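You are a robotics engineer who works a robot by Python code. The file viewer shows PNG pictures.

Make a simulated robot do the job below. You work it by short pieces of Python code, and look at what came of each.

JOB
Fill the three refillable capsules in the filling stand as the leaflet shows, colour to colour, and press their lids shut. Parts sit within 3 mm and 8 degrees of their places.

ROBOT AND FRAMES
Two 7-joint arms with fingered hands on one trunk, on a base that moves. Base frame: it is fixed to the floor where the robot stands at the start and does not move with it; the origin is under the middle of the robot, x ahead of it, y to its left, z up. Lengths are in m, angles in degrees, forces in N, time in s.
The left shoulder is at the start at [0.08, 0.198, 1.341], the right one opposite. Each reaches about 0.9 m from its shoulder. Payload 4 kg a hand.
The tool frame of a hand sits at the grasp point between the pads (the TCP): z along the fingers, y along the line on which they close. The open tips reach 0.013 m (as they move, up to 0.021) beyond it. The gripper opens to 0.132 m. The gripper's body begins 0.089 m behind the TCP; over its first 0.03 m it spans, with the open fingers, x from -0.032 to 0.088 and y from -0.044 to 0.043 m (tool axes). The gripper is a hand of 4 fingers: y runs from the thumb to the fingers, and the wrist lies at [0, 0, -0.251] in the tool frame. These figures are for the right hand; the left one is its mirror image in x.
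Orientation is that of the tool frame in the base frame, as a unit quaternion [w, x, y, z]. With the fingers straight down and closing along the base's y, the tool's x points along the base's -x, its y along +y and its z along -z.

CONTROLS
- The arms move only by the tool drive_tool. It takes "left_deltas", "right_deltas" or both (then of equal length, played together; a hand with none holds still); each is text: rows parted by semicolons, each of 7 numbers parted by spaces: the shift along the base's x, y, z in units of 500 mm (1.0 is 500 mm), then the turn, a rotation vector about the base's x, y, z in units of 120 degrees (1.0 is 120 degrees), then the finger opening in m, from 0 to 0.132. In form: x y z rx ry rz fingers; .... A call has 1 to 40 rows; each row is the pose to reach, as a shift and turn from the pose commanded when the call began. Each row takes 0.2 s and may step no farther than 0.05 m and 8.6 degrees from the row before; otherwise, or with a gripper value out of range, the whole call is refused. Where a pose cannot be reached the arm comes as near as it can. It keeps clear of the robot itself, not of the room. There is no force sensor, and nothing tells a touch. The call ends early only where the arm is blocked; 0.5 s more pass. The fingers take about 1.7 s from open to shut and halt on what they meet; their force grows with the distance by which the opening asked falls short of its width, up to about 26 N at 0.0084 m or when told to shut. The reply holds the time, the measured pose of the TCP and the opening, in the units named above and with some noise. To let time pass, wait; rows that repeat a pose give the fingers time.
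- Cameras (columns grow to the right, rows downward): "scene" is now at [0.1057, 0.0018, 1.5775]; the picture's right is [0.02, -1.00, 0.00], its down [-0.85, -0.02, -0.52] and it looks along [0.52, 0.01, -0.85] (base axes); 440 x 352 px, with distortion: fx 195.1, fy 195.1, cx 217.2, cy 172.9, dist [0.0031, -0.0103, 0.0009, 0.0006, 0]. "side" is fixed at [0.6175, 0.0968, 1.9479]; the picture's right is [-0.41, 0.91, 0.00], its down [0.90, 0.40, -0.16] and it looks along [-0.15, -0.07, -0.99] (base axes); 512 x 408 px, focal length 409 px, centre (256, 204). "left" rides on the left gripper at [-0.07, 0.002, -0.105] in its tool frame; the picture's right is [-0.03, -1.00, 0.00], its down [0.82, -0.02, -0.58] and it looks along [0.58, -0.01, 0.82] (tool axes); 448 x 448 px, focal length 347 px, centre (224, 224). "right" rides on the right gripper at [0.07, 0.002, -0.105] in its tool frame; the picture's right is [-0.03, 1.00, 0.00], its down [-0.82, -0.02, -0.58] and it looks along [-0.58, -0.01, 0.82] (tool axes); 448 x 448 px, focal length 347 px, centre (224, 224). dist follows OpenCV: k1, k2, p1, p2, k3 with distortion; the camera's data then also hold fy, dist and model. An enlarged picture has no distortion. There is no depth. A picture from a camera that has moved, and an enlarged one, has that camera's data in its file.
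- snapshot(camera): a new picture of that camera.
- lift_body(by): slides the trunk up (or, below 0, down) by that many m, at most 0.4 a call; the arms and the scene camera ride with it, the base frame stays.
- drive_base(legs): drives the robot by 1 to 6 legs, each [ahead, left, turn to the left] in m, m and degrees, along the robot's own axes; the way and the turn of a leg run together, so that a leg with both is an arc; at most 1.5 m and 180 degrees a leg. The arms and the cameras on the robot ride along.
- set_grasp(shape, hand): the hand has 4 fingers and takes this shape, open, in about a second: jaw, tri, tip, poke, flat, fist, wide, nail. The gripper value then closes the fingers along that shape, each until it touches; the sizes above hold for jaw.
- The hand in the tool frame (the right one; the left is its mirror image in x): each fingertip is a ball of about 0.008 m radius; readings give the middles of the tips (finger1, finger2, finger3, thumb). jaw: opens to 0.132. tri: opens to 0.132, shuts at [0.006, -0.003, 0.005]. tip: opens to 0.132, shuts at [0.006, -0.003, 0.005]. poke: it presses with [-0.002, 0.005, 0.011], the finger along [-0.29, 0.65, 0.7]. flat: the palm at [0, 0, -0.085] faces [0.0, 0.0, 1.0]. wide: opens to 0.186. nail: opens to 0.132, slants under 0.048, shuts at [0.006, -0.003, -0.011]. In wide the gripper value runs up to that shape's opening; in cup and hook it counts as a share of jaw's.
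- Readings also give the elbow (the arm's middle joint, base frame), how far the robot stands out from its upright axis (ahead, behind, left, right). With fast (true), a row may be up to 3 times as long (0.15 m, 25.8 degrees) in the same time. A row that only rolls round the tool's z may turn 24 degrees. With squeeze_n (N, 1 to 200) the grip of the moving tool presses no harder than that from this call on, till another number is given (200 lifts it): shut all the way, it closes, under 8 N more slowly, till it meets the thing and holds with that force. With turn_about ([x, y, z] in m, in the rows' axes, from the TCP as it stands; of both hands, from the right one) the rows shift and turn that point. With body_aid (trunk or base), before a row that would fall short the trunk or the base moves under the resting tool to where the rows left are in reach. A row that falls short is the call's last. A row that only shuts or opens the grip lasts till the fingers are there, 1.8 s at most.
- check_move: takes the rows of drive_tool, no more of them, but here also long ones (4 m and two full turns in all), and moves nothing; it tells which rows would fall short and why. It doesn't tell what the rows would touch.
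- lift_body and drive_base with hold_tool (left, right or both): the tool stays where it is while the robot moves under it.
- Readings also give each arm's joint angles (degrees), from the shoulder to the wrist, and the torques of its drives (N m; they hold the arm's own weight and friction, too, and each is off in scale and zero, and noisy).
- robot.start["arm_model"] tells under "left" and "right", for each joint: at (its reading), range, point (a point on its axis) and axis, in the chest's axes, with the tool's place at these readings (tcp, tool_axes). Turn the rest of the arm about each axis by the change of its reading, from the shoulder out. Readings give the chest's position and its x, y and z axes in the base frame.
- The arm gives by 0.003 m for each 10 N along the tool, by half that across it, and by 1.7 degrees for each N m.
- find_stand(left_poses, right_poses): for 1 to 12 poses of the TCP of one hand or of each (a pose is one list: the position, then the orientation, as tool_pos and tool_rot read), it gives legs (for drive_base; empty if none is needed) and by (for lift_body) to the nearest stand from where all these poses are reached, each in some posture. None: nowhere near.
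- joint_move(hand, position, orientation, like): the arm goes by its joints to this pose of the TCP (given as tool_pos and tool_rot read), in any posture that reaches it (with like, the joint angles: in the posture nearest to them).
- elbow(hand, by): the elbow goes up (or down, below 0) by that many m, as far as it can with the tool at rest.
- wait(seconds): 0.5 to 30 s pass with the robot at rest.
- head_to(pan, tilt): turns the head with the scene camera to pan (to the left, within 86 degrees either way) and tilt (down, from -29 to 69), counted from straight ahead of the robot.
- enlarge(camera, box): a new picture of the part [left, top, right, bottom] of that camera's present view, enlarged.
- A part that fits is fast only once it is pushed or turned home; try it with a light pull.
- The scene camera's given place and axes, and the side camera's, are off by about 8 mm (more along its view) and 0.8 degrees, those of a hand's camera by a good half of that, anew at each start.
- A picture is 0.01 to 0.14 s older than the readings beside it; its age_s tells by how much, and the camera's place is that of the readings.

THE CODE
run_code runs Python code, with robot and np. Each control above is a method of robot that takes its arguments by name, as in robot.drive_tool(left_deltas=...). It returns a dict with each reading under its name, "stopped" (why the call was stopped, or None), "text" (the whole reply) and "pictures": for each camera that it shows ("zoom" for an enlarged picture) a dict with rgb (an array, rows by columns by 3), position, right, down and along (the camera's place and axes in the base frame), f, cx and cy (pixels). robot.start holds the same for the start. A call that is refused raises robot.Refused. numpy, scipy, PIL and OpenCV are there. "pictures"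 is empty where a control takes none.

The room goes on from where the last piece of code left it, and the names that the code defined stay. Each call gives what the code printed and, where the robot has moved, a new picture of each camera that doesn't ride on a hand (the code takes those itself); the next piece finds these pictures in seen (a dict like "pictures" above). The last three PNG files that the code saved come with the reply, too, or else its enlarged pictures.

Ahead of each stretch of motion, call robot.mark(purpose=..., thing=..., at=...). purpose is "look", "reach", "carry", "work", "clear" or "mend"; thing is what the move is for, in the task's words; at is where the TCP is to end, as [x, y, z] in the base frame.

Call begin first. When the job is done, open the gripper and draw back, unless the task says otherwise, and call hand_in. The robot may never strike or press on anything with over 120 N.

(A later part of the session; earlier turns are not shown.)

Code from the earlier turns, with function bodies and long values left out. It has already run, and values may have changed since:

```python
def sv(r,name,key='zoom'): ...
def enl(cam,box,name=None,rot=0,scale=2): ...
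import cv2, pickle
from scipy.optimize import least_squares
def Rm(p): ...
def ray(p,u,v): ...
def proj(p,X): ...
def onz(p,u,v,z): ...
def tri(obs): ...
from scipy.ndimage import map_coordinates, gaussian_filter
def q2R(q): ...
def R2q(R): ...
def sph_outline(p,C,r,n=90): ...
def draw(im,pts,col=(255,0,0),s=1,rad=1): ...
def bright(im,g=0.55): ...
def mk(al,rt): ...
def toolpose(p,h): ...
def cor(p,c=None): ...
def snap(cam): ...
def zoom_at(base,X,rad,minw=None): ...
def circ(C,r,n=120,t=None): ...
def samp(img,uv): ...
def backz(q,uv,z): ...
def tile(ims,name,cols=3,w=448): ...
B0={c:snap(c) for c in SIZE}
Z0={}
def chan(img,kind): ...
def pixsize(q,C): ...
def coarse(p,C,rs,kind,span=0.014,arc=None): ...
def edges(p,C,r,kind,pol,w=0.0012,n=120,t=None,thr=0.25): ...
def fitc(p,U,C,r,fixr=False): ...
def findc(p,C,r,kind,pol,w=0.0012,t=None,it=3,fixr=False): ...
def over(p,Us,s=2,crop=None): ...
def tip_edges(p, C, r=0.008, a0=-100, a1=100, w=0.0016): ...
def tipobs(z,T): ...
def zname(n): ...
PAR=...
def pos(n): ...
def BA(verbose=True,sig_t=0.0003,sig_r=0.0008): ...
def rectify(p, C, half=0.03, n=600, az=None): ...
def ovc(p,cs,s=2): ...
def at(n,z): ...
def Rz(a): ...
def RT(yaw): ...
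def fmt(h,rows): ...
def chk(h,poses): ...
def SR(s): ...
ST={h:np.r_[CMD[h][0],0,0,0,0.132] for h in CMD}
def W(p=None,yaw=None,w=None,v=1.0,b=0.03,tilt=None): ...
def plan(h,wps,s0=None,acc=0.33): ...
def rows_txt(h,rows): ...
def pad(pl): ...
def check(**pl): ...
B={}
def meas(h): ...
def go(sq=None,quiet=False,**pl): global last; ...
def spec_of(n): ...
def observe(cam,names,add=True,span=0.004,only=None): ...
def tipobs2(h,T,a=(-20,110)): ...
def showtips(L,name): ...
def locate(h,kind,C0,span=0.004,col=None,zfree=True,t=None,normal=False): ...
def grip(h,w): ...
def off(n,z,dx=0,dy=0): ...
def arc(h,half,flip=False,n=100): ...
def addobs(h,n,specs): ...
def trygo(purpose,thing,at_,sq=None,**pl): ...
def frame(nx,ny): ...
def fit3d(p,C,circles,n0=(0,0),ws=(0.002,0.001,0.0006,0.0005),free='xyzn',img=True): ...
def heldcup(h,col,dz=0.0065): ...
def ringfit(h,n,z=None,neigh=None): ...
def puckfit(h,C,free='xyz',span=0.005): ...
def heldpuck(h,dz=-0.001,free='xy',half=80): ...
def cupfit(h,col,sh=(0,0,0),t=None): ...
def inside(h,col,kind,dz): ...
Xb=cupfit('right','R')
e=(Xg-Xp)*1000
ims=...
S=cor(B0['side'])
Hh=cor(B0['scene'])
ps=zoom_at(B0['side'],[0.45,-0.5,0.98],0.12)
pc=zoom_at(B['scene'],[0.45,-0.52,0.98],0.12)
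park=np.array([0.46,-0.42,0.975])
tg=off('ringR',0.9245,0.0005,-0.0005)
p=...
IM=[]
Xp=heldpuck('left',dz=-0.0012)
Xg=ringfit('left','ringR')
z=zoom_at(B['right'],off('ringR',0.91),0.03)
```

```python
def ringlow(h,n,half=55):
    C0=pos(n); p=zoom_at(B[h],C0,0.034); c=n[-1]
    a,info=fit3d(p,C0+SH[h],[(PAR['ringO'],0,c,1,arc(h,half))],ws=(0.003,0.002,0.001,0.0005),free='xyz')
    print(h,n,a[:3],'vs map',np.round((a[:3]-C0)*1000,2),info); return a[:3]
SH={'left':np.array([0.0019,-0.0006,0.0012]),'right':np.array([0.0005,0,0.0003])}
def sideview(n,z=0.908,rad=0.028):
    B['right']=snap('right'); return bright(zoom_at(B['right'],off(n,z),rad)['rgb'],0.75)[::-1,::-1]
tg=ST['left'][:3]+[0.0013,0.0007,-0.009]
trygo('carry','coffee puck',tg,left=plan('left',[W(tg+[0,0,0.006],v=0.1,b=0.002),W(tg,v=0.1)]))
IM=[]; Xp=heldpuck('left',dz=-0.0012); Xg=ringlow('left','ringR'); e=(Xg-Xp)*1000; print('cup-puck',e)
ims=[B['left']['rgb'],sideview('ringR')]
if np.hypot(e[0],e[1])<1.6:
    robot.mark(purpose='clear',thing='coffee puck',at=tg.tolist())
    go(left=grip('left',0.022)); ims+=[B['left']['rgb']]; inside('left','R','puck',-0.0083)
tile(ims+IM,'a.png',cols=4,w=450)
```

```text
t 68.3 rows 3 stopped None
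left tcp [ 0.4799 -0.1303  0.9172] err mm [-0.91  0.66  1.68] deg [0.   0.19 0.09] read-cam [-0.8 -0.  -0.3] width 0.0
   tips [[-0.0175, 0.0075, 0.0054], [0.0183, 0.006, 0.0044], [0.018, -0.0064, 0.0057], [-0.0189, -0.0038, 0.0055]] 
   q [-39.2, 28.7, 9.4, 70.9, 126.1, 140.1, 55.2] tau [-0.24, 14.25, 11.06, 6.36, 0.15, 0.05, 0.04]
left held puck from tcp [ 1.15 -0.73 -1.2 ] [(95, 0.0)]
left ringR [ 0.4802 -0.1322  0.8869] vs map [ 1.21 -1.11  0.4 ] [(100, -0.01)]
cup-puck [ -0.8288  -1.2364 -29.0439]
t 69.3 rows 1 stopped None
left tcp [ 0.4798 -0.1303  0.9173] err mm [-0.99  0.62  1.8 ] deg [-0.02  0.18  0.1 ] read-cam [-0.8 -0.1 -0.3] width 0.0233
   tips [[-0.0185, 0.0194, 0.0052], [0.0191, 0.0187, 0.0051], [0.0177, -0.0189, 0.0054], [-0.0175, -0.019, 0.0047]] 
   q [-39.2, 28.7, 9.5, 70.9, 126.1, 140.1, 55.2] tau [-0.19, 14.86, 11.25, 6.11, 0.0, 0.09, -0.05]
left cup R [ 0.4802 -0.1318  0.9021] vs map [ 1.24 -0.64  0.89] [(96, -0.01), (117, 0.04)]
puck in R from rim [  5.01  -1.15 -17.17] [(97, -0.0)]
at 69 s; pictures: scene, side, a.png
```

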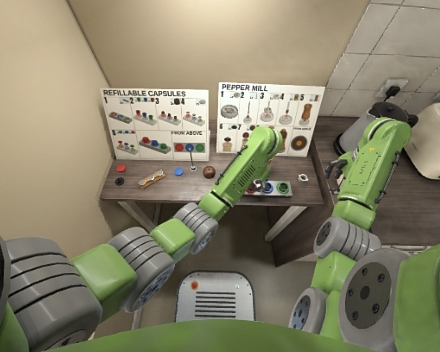

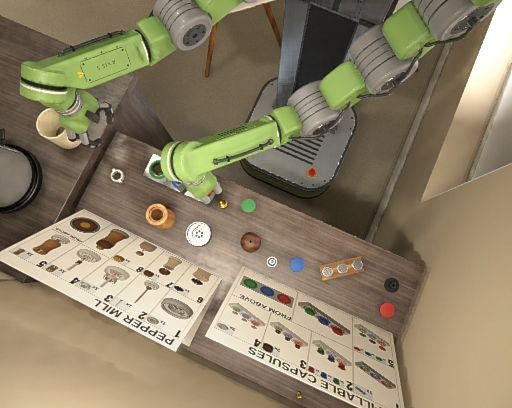

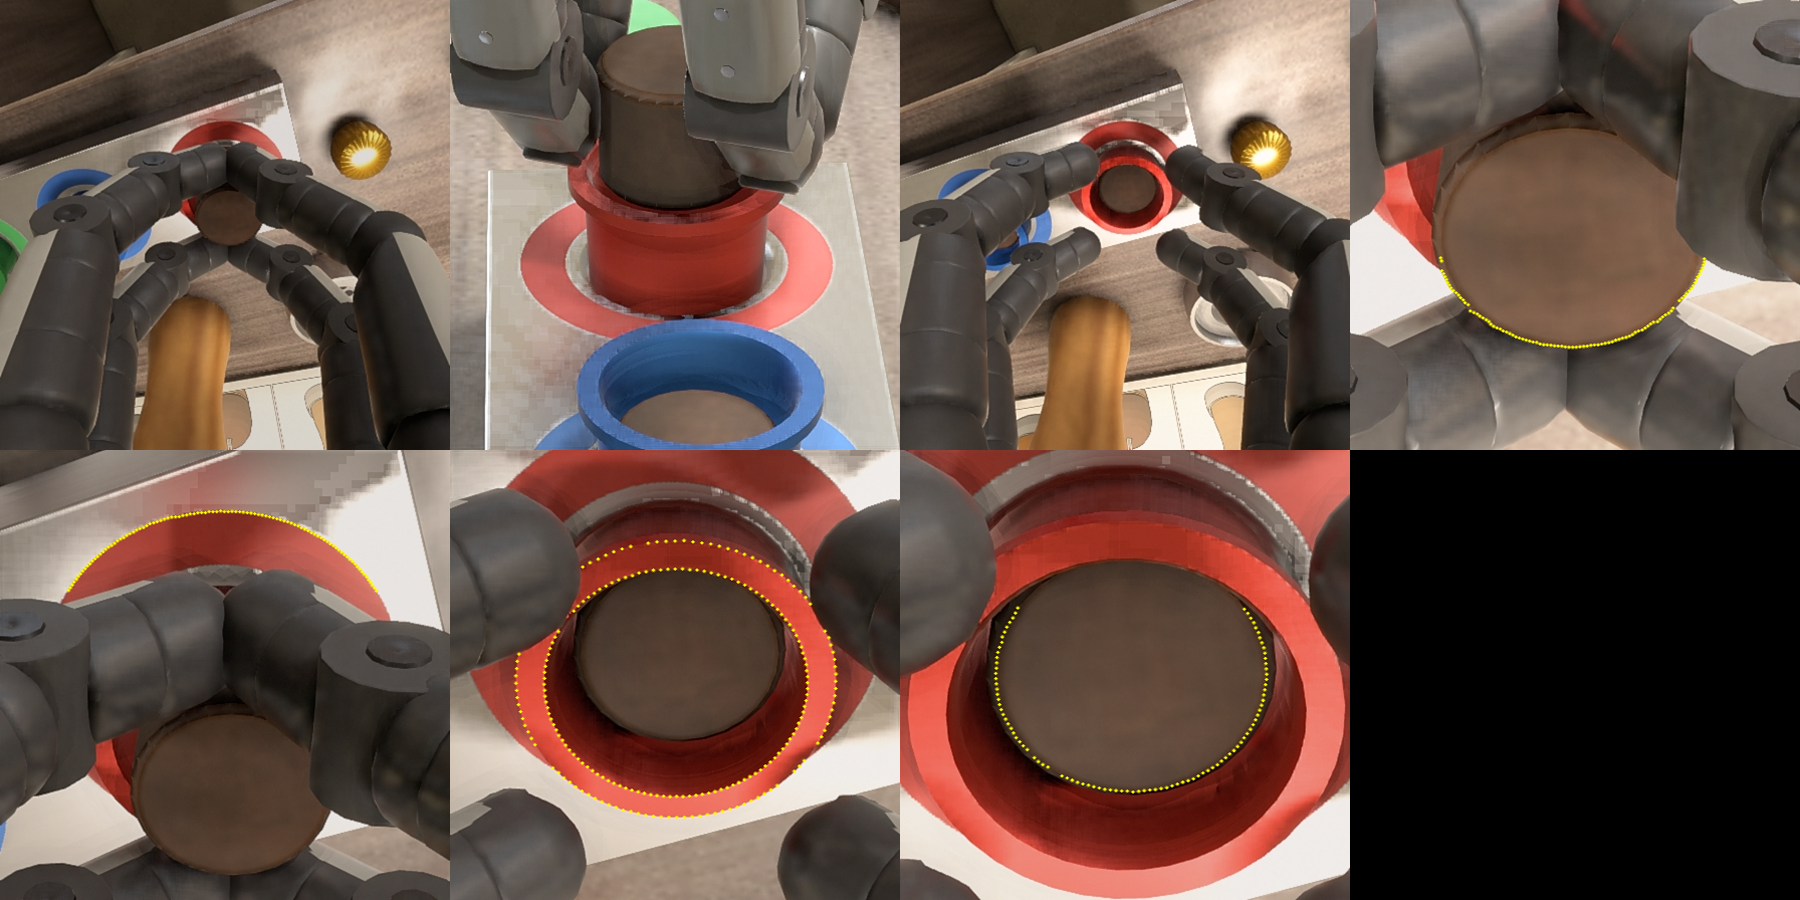

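```python
YS=216.6
def to_sieve(n):
    tg=off(n,0.906,0.001,0.0)
    p=plan('left',[W(np.r_[ST['left'][:2],0.942],b=0.02,v=0.6),W([0.483,0.15,0.945],yaw=200,b=0.07),W(np.r_[tg[:2],0.935],yaw=YS,w=0.022,b=0.02),W(tg,v=0.3)])
    trygo('reach','sieve',off(n,0.88),left=p)
to_sieve('s1')
z=zoom_at(B['left'],pos('s1'),0.02)
tile([B['left']['rgb'],z['rgb']],'a.png',cols=2,w=800)
```

```text
t 73.2 rows 15 stopped None
left tcp [0.5428 0.2557 0.908 ] err mm [-0.54  1.79  1.99] deg [-0.12  0.03  0.08] read-cam [-1.6  0.1 -1.1] width 0.0233
   tips [[-0.0185, 0.0194, 0.0052], [0.0191, 0.0187, 0.0051], [0.0177, -0.0189, 0.0054], [-0.0175, -0.019, 0.0047]] 
   q [7.3, 15.6, 17.6, 79.0, 121.0, 146.6, 60.3] tau [-0.09, 12.12, 10.75, 6.1, 0.07, 0.1, -0.02]
at 73 s; pictures: scene, side, a.png
```

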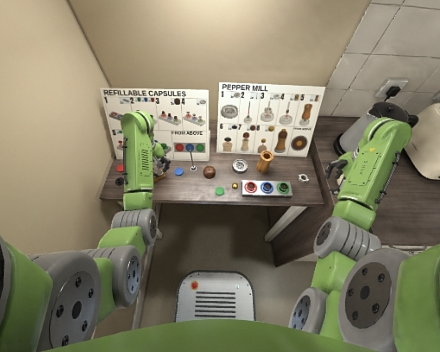

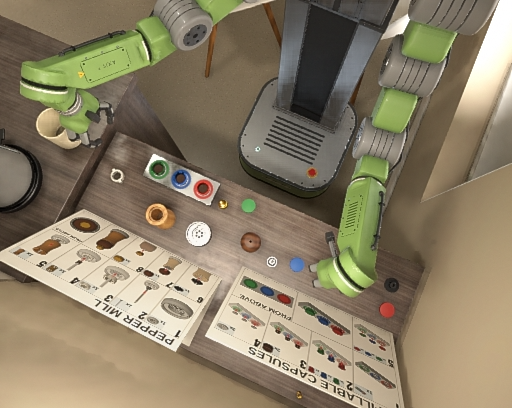

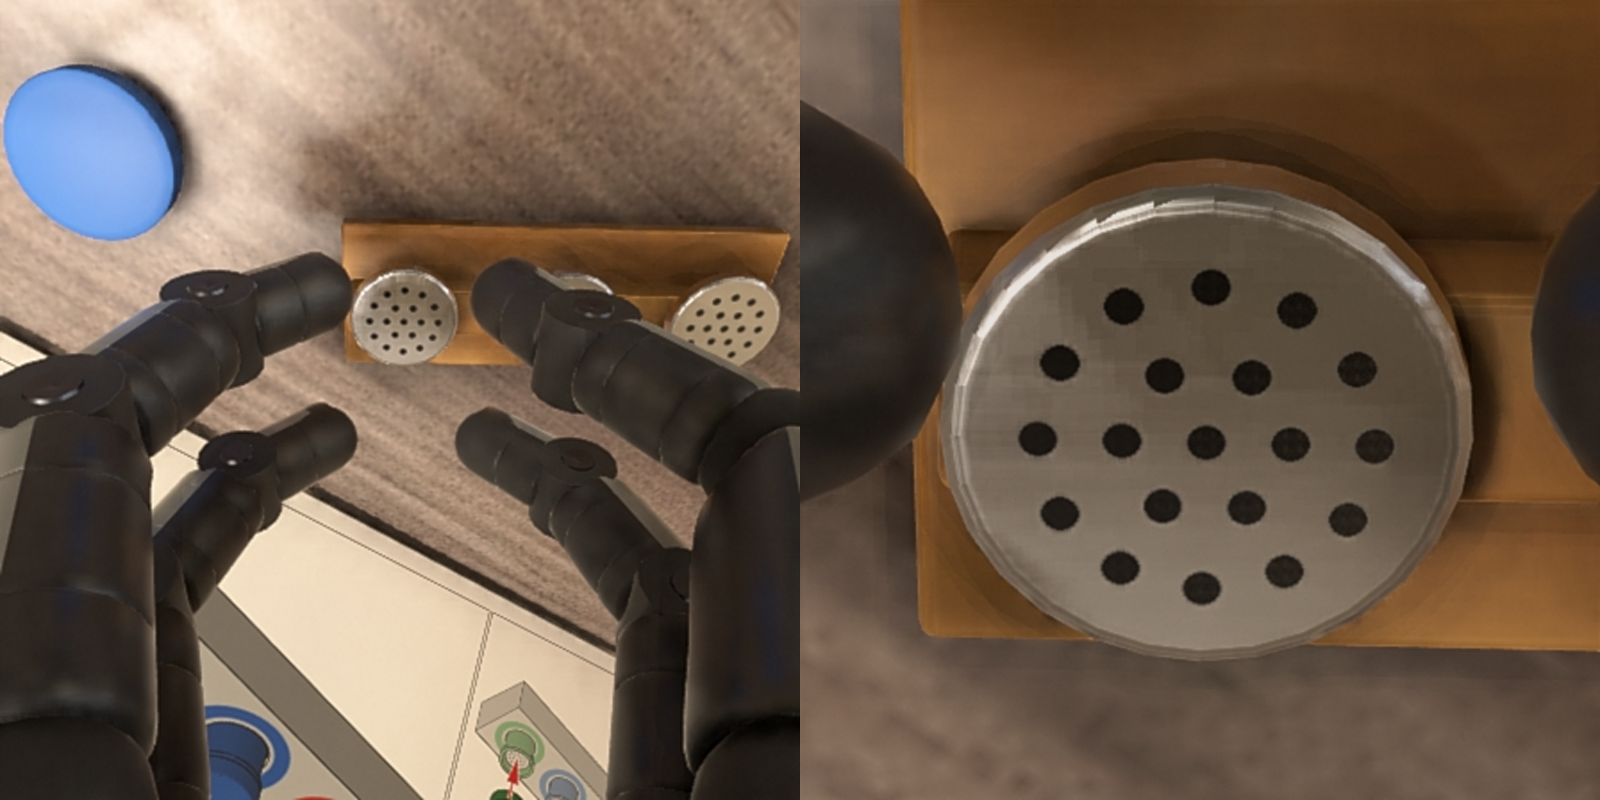

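```python
from scipy import ndimage as ndi
def dots(p,C,rmax=0.0115):
    q=cor(p); g=gaussian_filter(p['rgb'].astype(float).mean(-1),0.6); ps=pixsize(q,C); rad=0.00095/ps
    k=int(rad*3.4)|1; bg=cv2.morphologyEx(g,cv2.MORPH_CLOSE,cv2.getStructuringElement(cv2.MORPH_ELLIPSE,(k,k))); d=(bg-g)/(bg+3)
    lab,n=ndi.label(d>0.3); out=[]
    for i in range(1,n+1):
        m=lab==i; A=m.sum()
        if not 0.3*np.pi*rad**2<A<2.0*np.pi*rad**2: continue
        yy,xx=np.nonzero(m); ev=np.linalg.eigvalsh(np.cov(xx,yy))
        if ev[1]>6*ev[0]: continue
        w=np.minimum(d[m],0.5); out.append([(xx*w).sum()/w.sum()+0.5,(yy*w).sum()/w.sum()+0.5])
    U=np.array(out); X=backz(q,U,C[2]); return U[np.hypot(*(X-C)[:,:2].T)<rmax]
def dotmodel(a,r1,r2):
    ex,ey,N=frame(a[3],a[4]); ang=np.r_[0,np.arange(6)*60,np.arange(12)*30]*np.pi/180+a[5]; rr=np.r_[0,[r1]*6,[r2]*12]
    return a[:3]+rr[:,None]*(np.outer(np.cos(ang),ex)+np.outer(np.sin(ang),ey))
DR=[0.00415,0.0083]
def dotfit(p,C,free='xyzn',scale=False,span=0.004,img=True):
    q=cor(p); U=dots(p,C,0.0095+span); X=backz(q,U,C[2]); best=None
    for c in X[np.hypot(*(X-C)[:,:2].T)<span+0.001]:
        for th in np.radians(np.arange(0,60,3)):
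            a=np.r_[c,0,0,th]; M=dotmodel(a,*DR); sc=np.minimum(np.linalg.norm(M[:,None]-X[None],axis=-1).min(1),0.0015).sum()
            if best is None or sc<best[0]: best=(sc,a)
    b=np.r_[best[1],DR]; b0=b.copy(); ps=pixsize(q,C)
    for it in range(3):
        uv=proj(q,dotmodel(b,*b[6:])); D=np.linalg.norm(uv[:,None]-U[None],axis=-1); j=D.argmin(1); ok=D.min(1)*ps<(0.0015 if it==0 else 0.0006)
        f=lambda b:np.r_[(proj(q,dotmodel(b,*b[6:]))[ok]-U[j[ok]]).ravel(),(b[2]-b0[2])*(0 if 'z' in free else 1e7),(b[3:5])*(0 if 'n' in free else 1e5),(b[6:]-DR)*(0 if scale else 1e8)]
        s=least_squares(f,b,x_scale=[1e-3]*3+[1e-2]*3+[1e-4]*2,loss='soft_l1',f_scale=0.5); b=s.x
    if img: IM.append(over(p,[proj(q,dotmodel(b,*b[6:]))],s=1))
    return b,int(ok.sum()),round(float(np.std(s.fun[:2*ok.sum()])),2)
IM=[]
for p_,n in [(Z0['side','s2'],'s2'),(zoom_at(snap('side'),pos('s3'),0.02),'s3'),(Z0['side','s3'],'s3'),(Z0['scene','s1'],'s1'),(Z0['left','s2'],'s2'),(z,'s1')]:
    try:
        b,k,e=dotfit(p_,pos(n)+[0,0,0.0004],free='xy',scale=True); print(p_['cam'],n,b[:3],b[6:]*1000,k,e)
    except Exception as ex: print(p_['cam'],n,'hidden')
pb=zoom_at(B['left'],pos('lidB'),0.026); a,info=fit3d(pb,pos('lidB'),[(PAR['lid'],0,'B',1,None)],free='xyz'); print('lidB',(a[:3]-pos('lidB'))*1000,info)
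tile(IM,'a.png',cols=4,w=450)
```

```text
side s2 [0.5186 0.2859 0.8785] [4.2484 8.4651] 19 0.09
side s3 hidden
side s3 [0.4948 0.3179 0.8785] [4.262  8.4959] 17 0.09
scene s1 [0.5428 0.2541 0.8785] [4.2631 8.5281] 19 0.11
left s2 [0.5186 0.2859 0.8785] [4.2463 8.4831] 19 0.1
left s1 [0.5439 0.2552 0.8785] [4.2544 8.4979] 19 0.14
lidB [ 2.2159  1.1885 -1.1998] [(114, 0.0)]
at 73 s; pictures: a.png
```

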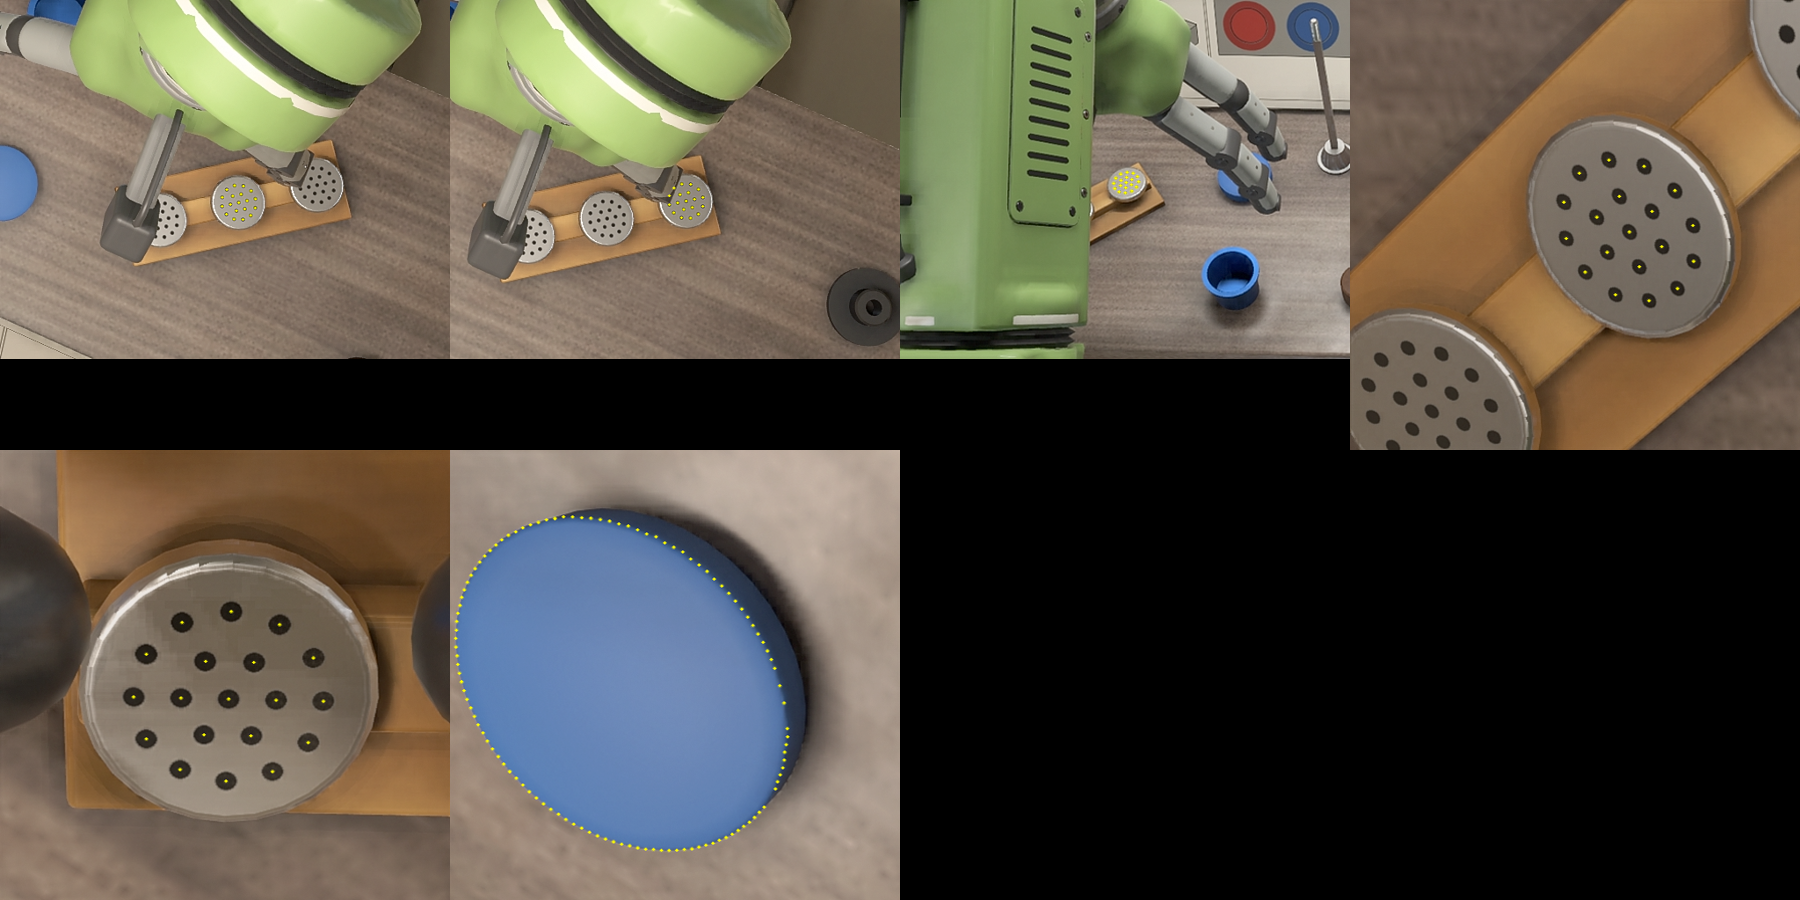

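```python
DR=[0.00425,0.0085]
def sieve(h,C,free='xyzn'):
    p=zoom_at(B[h],C,0.02); b,k,e=dotfit(p,np.asarray(C),free=free); t,R=toolpose(p,h)
    print(h,'sieve',b[:3],'from tcp',np.round((b[:3]-t)*1000,2),'tool',np.round(R.T@(b[:3]-t)*1000,2),'normal',np.round(np.degrees(b[3:5]),1),k,e); return b,b[:3]-t
IM=[]; b,d=sieve('left',pos('s1')+[0.001,0.001,0.0004],free='xyz')
tg=ST['left'][:3]+d+[0,0.0006,0.0022+0.001]; print(tg)
trygo('reach','sieve',tg,left=plan('left',[W(tg,v=0.25)]))
b,d=sieve('left',b[:3],free='xyz')
tile([B['left']['rgb']]+IM,'a.png',cols=3,w=600)
```

```text
left sieve [0.5439 0.2552 0.8785] from tcp [  1.03  -0.48 -29.53] tool [ 0.58  0.96 29.53] normal [0. 0.] 19 0.15
[0.5444 0.254  0.8797]
t 74.3 rows 4 stopped None
left tcp [0.5435 0.2549 0.8828] err mm [-0.93  0.88  3.09] deg [-0.11  0.16 -0.03] read-cam [-1.4 -0.2 -0.7] width 0.0233
   tips [[-0.0185, 0.0194, 0.0052], [0.0191, 0.0187, 0.0051], [0.0177, -0.0189, 0.0054], [-0.0175, -0.019, 0.0047]] 
   q [7.2, 16.8, 12.9, 78.5, 127.1, 138.7, 66.4] tau [0.41, 12.15, 10.16, 6.45, 0.09, 0.08, 0.03]
left sieve [0.5438 0.2556 0.8796] from tcp [ 0.3   0.71 -3.12] tool [ 0.67 -0.39  3.12] normal [ 0. -0.] 19 0.15
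at 74 s; pictures: scene, side, a.png
```

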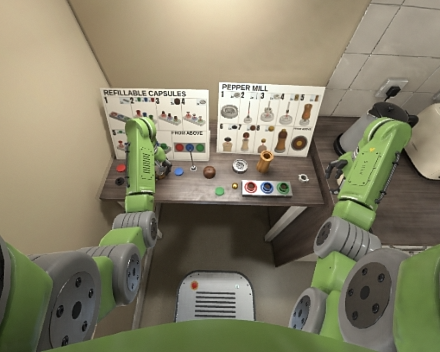

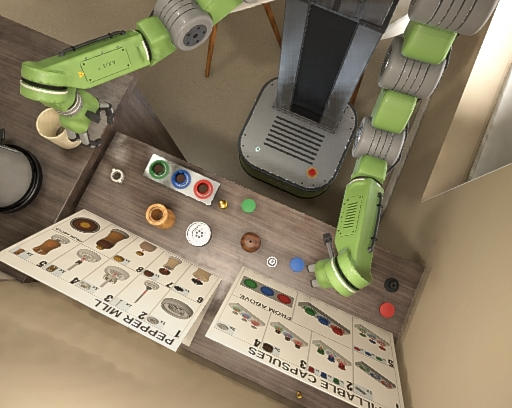

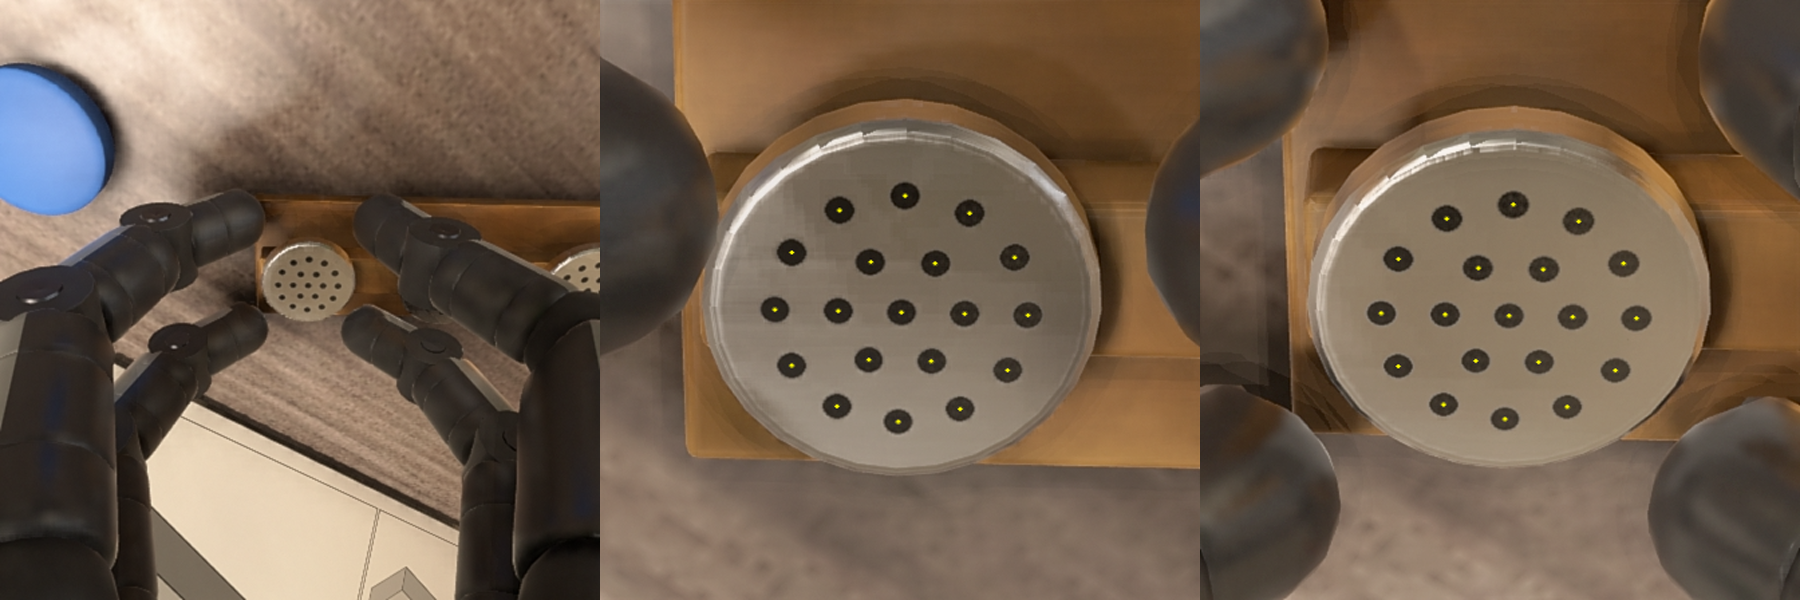

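```python
go(sq=4,left=grip('left',0))
IM=[]; b,d=sieve('left',b[:3])
tile([B['left']['rgb']]+IM,'a.png',cols=2,w=700)
```

```text
t 75.9 rows 1 stopped None
left tcp [0.5433 0.2552 0.8827] err mm [-1.08  1.15  3.05] deg [-0.1   0.11  0.02] read-cam [-1.4 -0.2 -0.6] width 0.0002
   tips [[-0.0173, 0.0064, 0.0046], [0.0186, 0.0041, 0.005], [0.0182, -0.0072, 0.0052], [-0.0183, -0.0073, 0.0051]] 
   q [7.2, 16.7, 12.9, 78.6, 127.1, 138.7, 66.5] tau [-0.16, 12.25, 10.48, 6.16, 0.05, 0.16, -0.06]
left sieve [0.5432 0.256  0.8802] from tcp [-0.15  0.83 -2.48] tool [ 0.38 -0.76  2.48] normal [0.2 0.8] 19 0.15
at 76 s; pictures: scene, side, a.png
```

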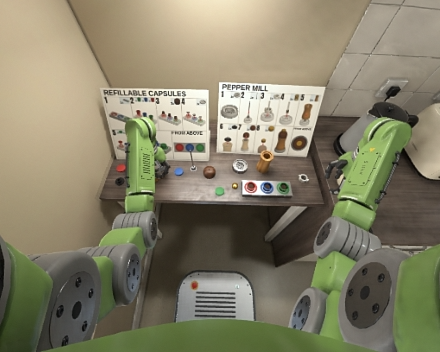

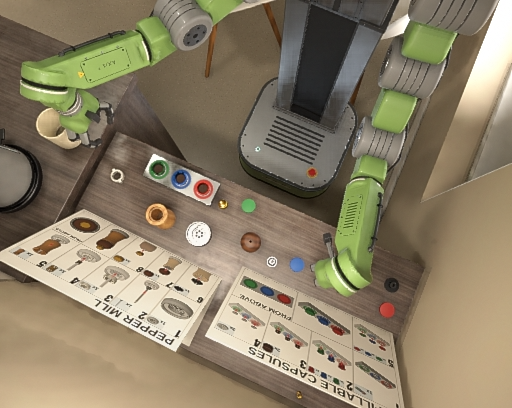

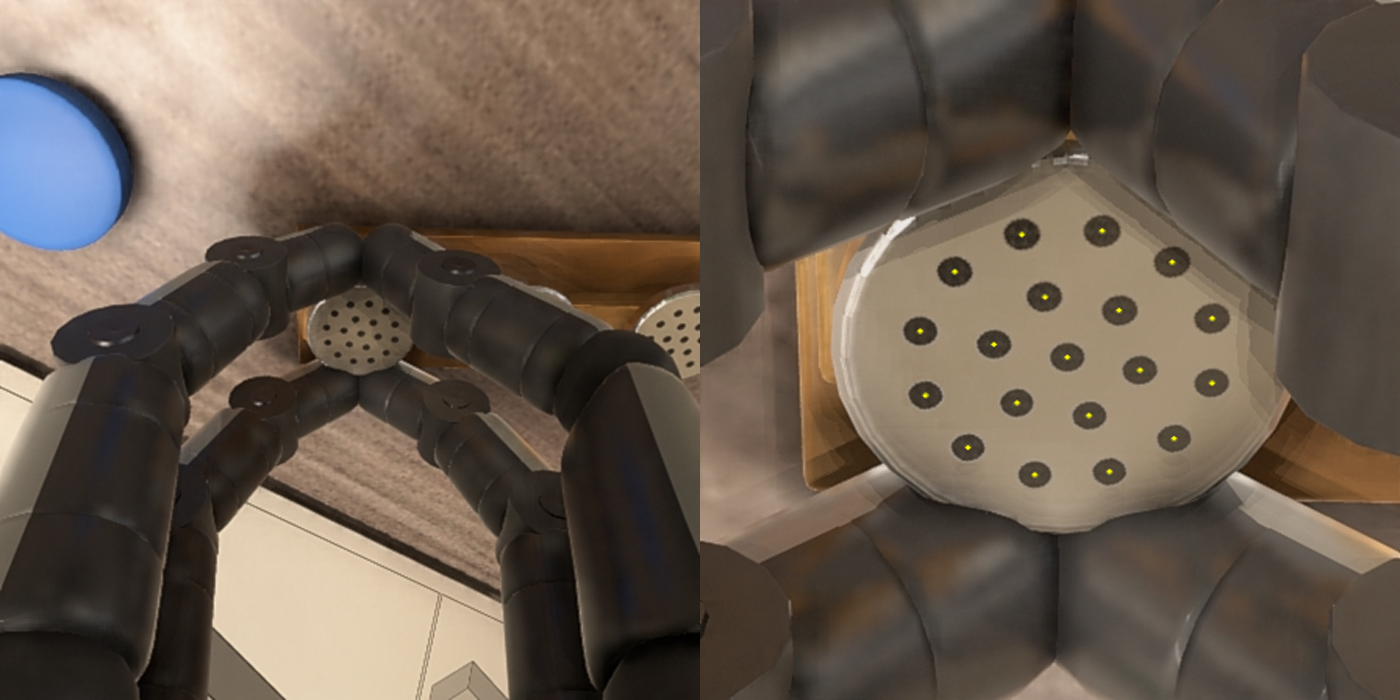

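```python
def carry_sieve(col,bias,b_tool):
    n='ring'+col; o=RT(160)@b_tool; tg=off(n,0.9195,bias[0]-o[0],bias[1]-o[1])
    p=plan('left',[W(np.r_[ST['left'][:2],0.935],b=0.025,v=0.5),W([0.483,0.15,0.945],yaw=198,b=0.07),W(np.r_[tg[:2],0.942],yaw=160,b=0.02),W(tg,v=0.2)])
    trygo('carry','sieve',off(n,0.915),left=p)
    t,R=toolpose(B['left'],'left'); b,d=sieve('left',t+R@b_tool); Xg=ringfit('left',n); e=Xg-b[:3]; print('ring-sieve',e*1000,'tcp over rim',(t[2]-Xg[2]-0.0149)*1000)
    return e,t[2]-Xg[2]-0.0149
t,R=toolpose(B['left'],'left'); bt=R.T@d
IM=[]; e,hgt=carry_sieve('R',(0.0025,-0.0011),bt)
tile([B['left']['rgb'],sideview('ringR')]+IM,'a.png',cols=4,w=450)
```

```text
t 80.1 rows 16 stopped None
left tcp [ 0.4806 -0.1317  0.9204] err mm [-0.26  1.08  0.87] deg [0.08 0.26 0.27] read-cam [-1.1  0.9  0. ] width 0.0002
   tips [[-0.0173, 0.0064, 0.0046], [0.0186, 0.0041, 0.005], [0.0182, -0.0072, 0.0052], [-0.0183, -0.0073, 0.0051]] 
   q [-39.5, 27.6, 13.1, 68.1, 126.3, 139.7, 55.9] tau [0.33, 14.48, 11.31, 6.08, 0.11, 0.14, 0.02]
left sieve [ 0.4813 -0.1312  0.9177] from tcp [ 0.74  0.55 -2.62] tool [ 0.52 -0.76  2.62] normal [0.9 0.3] 19 0.13
left ringR [ 0.4803 -0.1315  0.8868] vs map [ 1.36 -0.31  0.29] [(96, -0.0), (40, -0.0)]
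ring-sieve [ -1.0044  -0.2544 -30.9166] tcp over rim 18.64044028095704
at 80 s; pictures: scene, side, a.png
```

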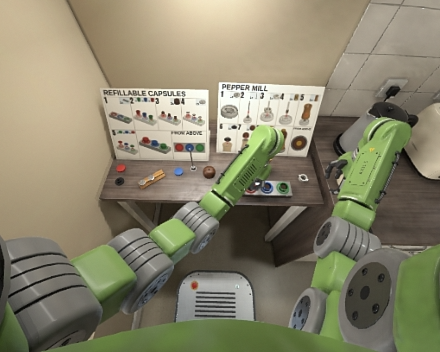

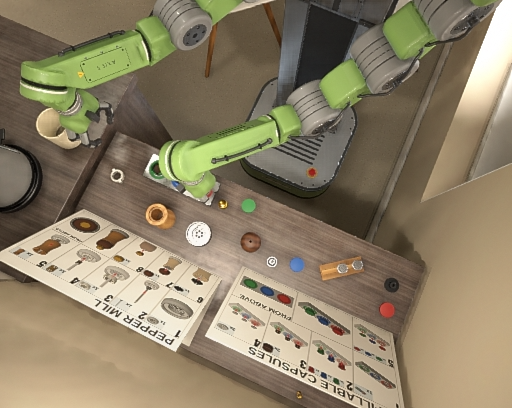

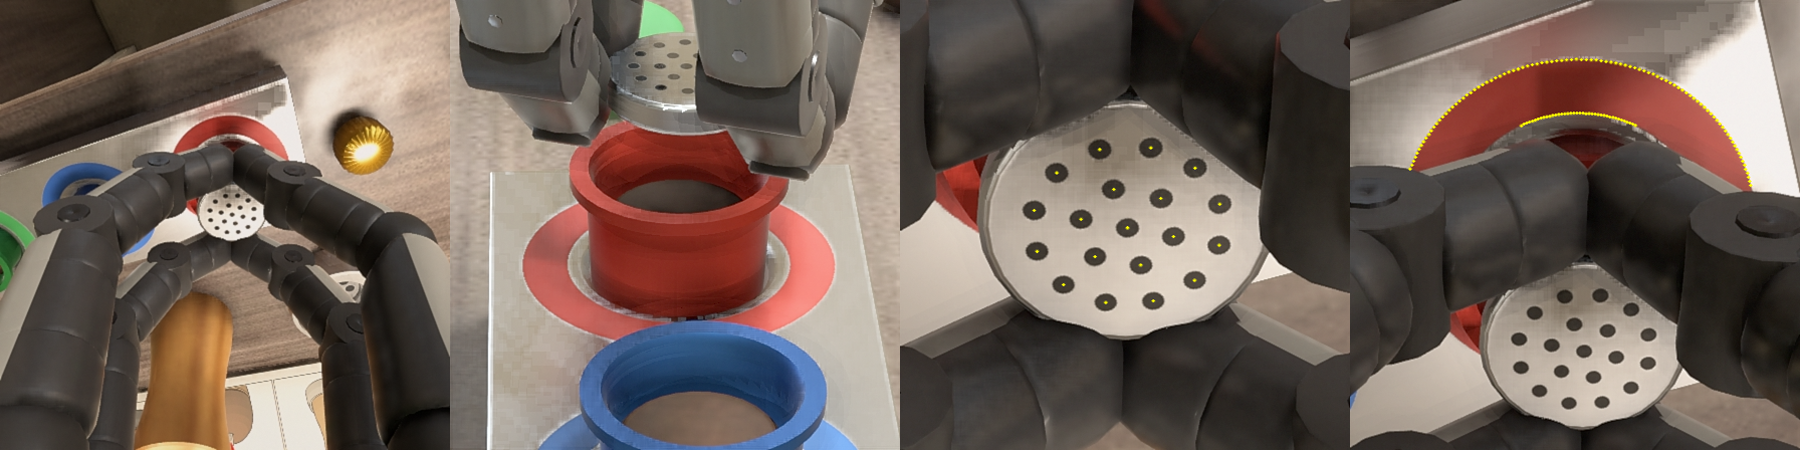

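```python
def lower_sieve(col,e,hgt,k=0.8):
    n='ring'+col; tg=ST['left'][:3]+[k*e[0],k*e[1],-(hgt-0.0141)]
    trygo('carry','sieve',tg,left=plan('left',[W(tg,v=0.08)]))
    t,R=toolpose(B['left'],'left'); b,d=sieve('left',t+R@bt); Xg=ringlow('left',n); e=Xg-b[:3]; hgt=t[2]-Xg[2]-0.0149; print('ring-sieve',e*1000,'tcp over rim',hgt*1000)
    return e,hgt
def drop_sieve(col):
    robot.mark(purpose='clear',thing='sieve',at=ST['left'][:3].tolist())
    go(left=grip('left',0.022)); X=cupfit('left',col,SH['left'])
    try:
        b,d=sieve('left',X+[0,0,-0.004]); print('sieve from rim',(b[:3]-X)*1000)
    except Exception as ex: print('no fit',ex)
IM=[]; e,hgt=lower_sieve('R',e,hgt); ims=[sideview('ringR')]
if np.hypot(*e[:2])<0.0011:
    drop_sieve('R'); ims+=[B['left']['rgb'],sideview('ringR')]
tile(ims+IM,'a.png',cols=4,w=450)
```

```text
t 81.0 rows 2 stopped None
left tcp [ 0.4807 -0.1318  0.9156] err mm [0.63 1.19 0.62] deg [0.09 0.16 0.25] read-cam [-1.2  0.2  1.6] width 0.0002
   tips [[-0.0173, 0.0064, 0.0046], [0.0186, 0.0041, 0.005], [0.0182, -0.0072, 0.0052], [-0.0183, -0.0073, 0.0051]] 
   q [-39.5, 27.7, 12.5, 68.1, 127.1, 138.5, 56.9] tau [-0.51, 13.41, 10.52, 5.84, 0.06, 0.35, 0.06]
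left sieve [ 0.4814 -0.1313  0.913 ] from tcp [ 0.73  0.53 -2.6 ] tool [ 0.51 -0.74  2.6 ] normal [0.8 0.2] 19 0.12
left ringR [ 0.4808 -0.131   0.886 ] vs map [ 1.85  0.09 -0.49] [(100, -0.0)]
ring-sieve [ -0.5824   0.2632 -26.9315] tcp over rim 14.634442005918038
t 82.1 rows 1 stopped None
left tcp [ 0.4801 -0.1331  0.9167] err mm [ 0.05 -0.03  1.7 ] deg [0.07 0.19 0.19] read-cam [-1.1  1.5 -1.1] width 0.0244
   tips [[-0.0178, 0.0197, 0.0044], [0.0181, 0.0191, 0.0046], [0.0172, -0.0216, 0.0045], [-0.0183, -0.0184, 0.0051]] 
   q [-39.5, 27.7, 12.4, 68.0, 127.2, 138.5, 56.9] tau [0.1, 14.68, 10.95, 6.06, -0.01, 0.13, 0.01]
left cup R [ 0.4807 -0.1326  0.9035] vs map [ 1.76 -1.41  2.34] [(91, -0.01), (106, 0.03)]
left sieve [ 0.4808 -0.1328  0.9   ] from tcp [  0.67   0.26 -16.68] tool [ 0.6  -0.47 16.68] normal [ 0.1 -0.1] 19 0.14
sieve from rim [ 0.026  -0.2436 -3.5706]
at 82 s; pictures: scene, side, a.png
```

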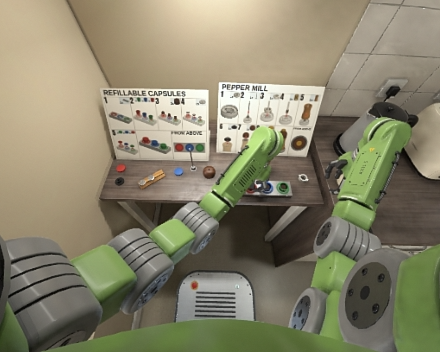

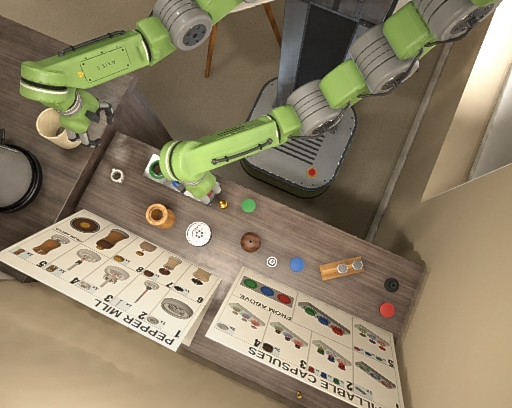

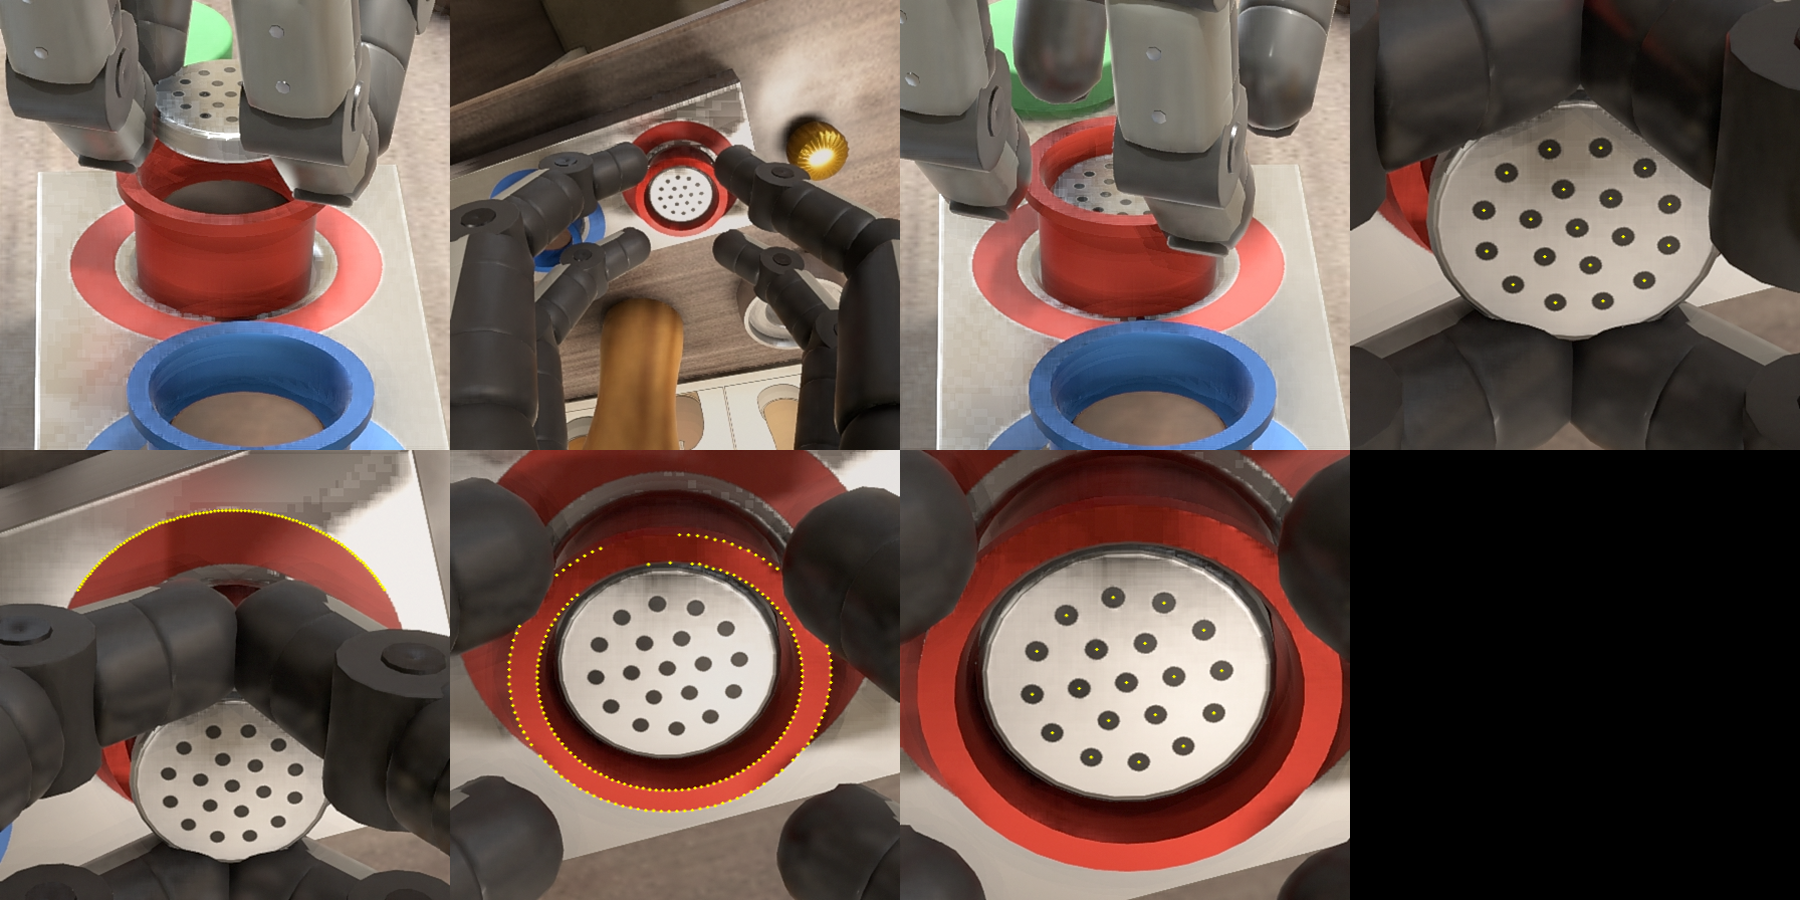

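```python
def fetch_sieve(n):
    global bt
    to_sieve(n); b,d=sieve('left',pos(n)+[0.0014,0.0012,0.0004],free='xyz')
    tg=ST['left'][:3]+d+[0.0002,0.0008,0.0027]
    trygo('reach','sieve',tg,left=plan('left',[W(tg,v=0.25)]))
    b,d=sieve('left',b[:3],free='xyz')
    if np.hypot(*d[:2])<0.0018 and -0.0038<d[2]<-0.0008:
        go(sq=4,left=grip('left',0)); b,d=sieve('left',b[:3]); t,R=toolpose(B['left'],'left'); bt=R.T@d; return True
    return False
IM=[]; ok=fetch_sieve('s2'); print(ok)
tile([B['left']['rgb']]+IM,'a.png',cols=4,w=450)
```

```text
t 85.7 rows 15 stopped None
left tcp [0.5201 0.2875 0.9064] err mm [0.58 1.56 0.39] deg [-0.04  0.19 -0.15] read-cam [-2.4  0.8  0.8] width 0.0237
   tips [[-0.0178, 0.0197, 0.0044], [0.0181, 0.0191, 0.0046], [0.018, -0.0193, 0.0052], [-0.0183, -0.0184, 0.0051]] 
   q [11.7, 10.5, 21.2, 81.4, 119.1, 148.9, 53.8] tau [0.34, 12.5, 10.77, 6.12, -0.03, 0.11, 0.04]
left sieve [0.5217 0.2877 0.878 ] from tcp [  1.57   0.18 -28.35] tool [ 1.45  0.83 28.34] normal [0. 0.] 19 0.16
t 87.7 rows 4 stopped None
left tcp [0.5224 0.2876 0.8823] err mm [1.1  0.7  1.95] deg [0.01 0.22 0.18] read-cam [-2.4 -0.6 -1. ] width 0.0237
   tips [[-0.0178, 0.0197, 0.0044], [0.0181, 0.0191, 0.0046], [0.018, -0.0193, 0.0052], [-0.0183, -0.0184, 0.0051]] 
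   q [11.6, 12.4, 15.9, 81.1, 125.4, 140.8, 60.6] tau [0.26, 11.48, 10.67, 6.25, -0.04, 0.1, -0.07]
left sieve [0.5217 0.2875 0.8797] from tcp [-0.76 -0.12 -2.63] tool [-0.67 -0.36  2.63] normal [0. 0.] 19 0.15
t 89.0 rows 1 stopped None
left tcp [0.521  0.2856 0.8818] err mm [-0.28 -1.29  1.46] deg [-0.    0.19  0.22] read-cam [-1.3  3.1 -0.1] width 0.0
   tips [[-0.018, 0.0082, 0.0056], [0.0187, 0.0073, 0.0058], [0.018, -0.0086, 0.006], [-0.0191, -0.0083, 0.0051]] 
   q [11.6, 12.4, 16.0, 81.1, 125.3, 141.0, 60.5] tau [0.39, 11.51, 9.95, 5.71, 0.05, 0.09, -0.01]
left sieve [0.5213 0.2858 0.8784] from tcp [ 0.26  0.17 -3.44] tool [0.32 0.02 3.44] normal [0.2 0.1] 19 0.13
True
at 89 s; pictures: scene, side, a.png
```

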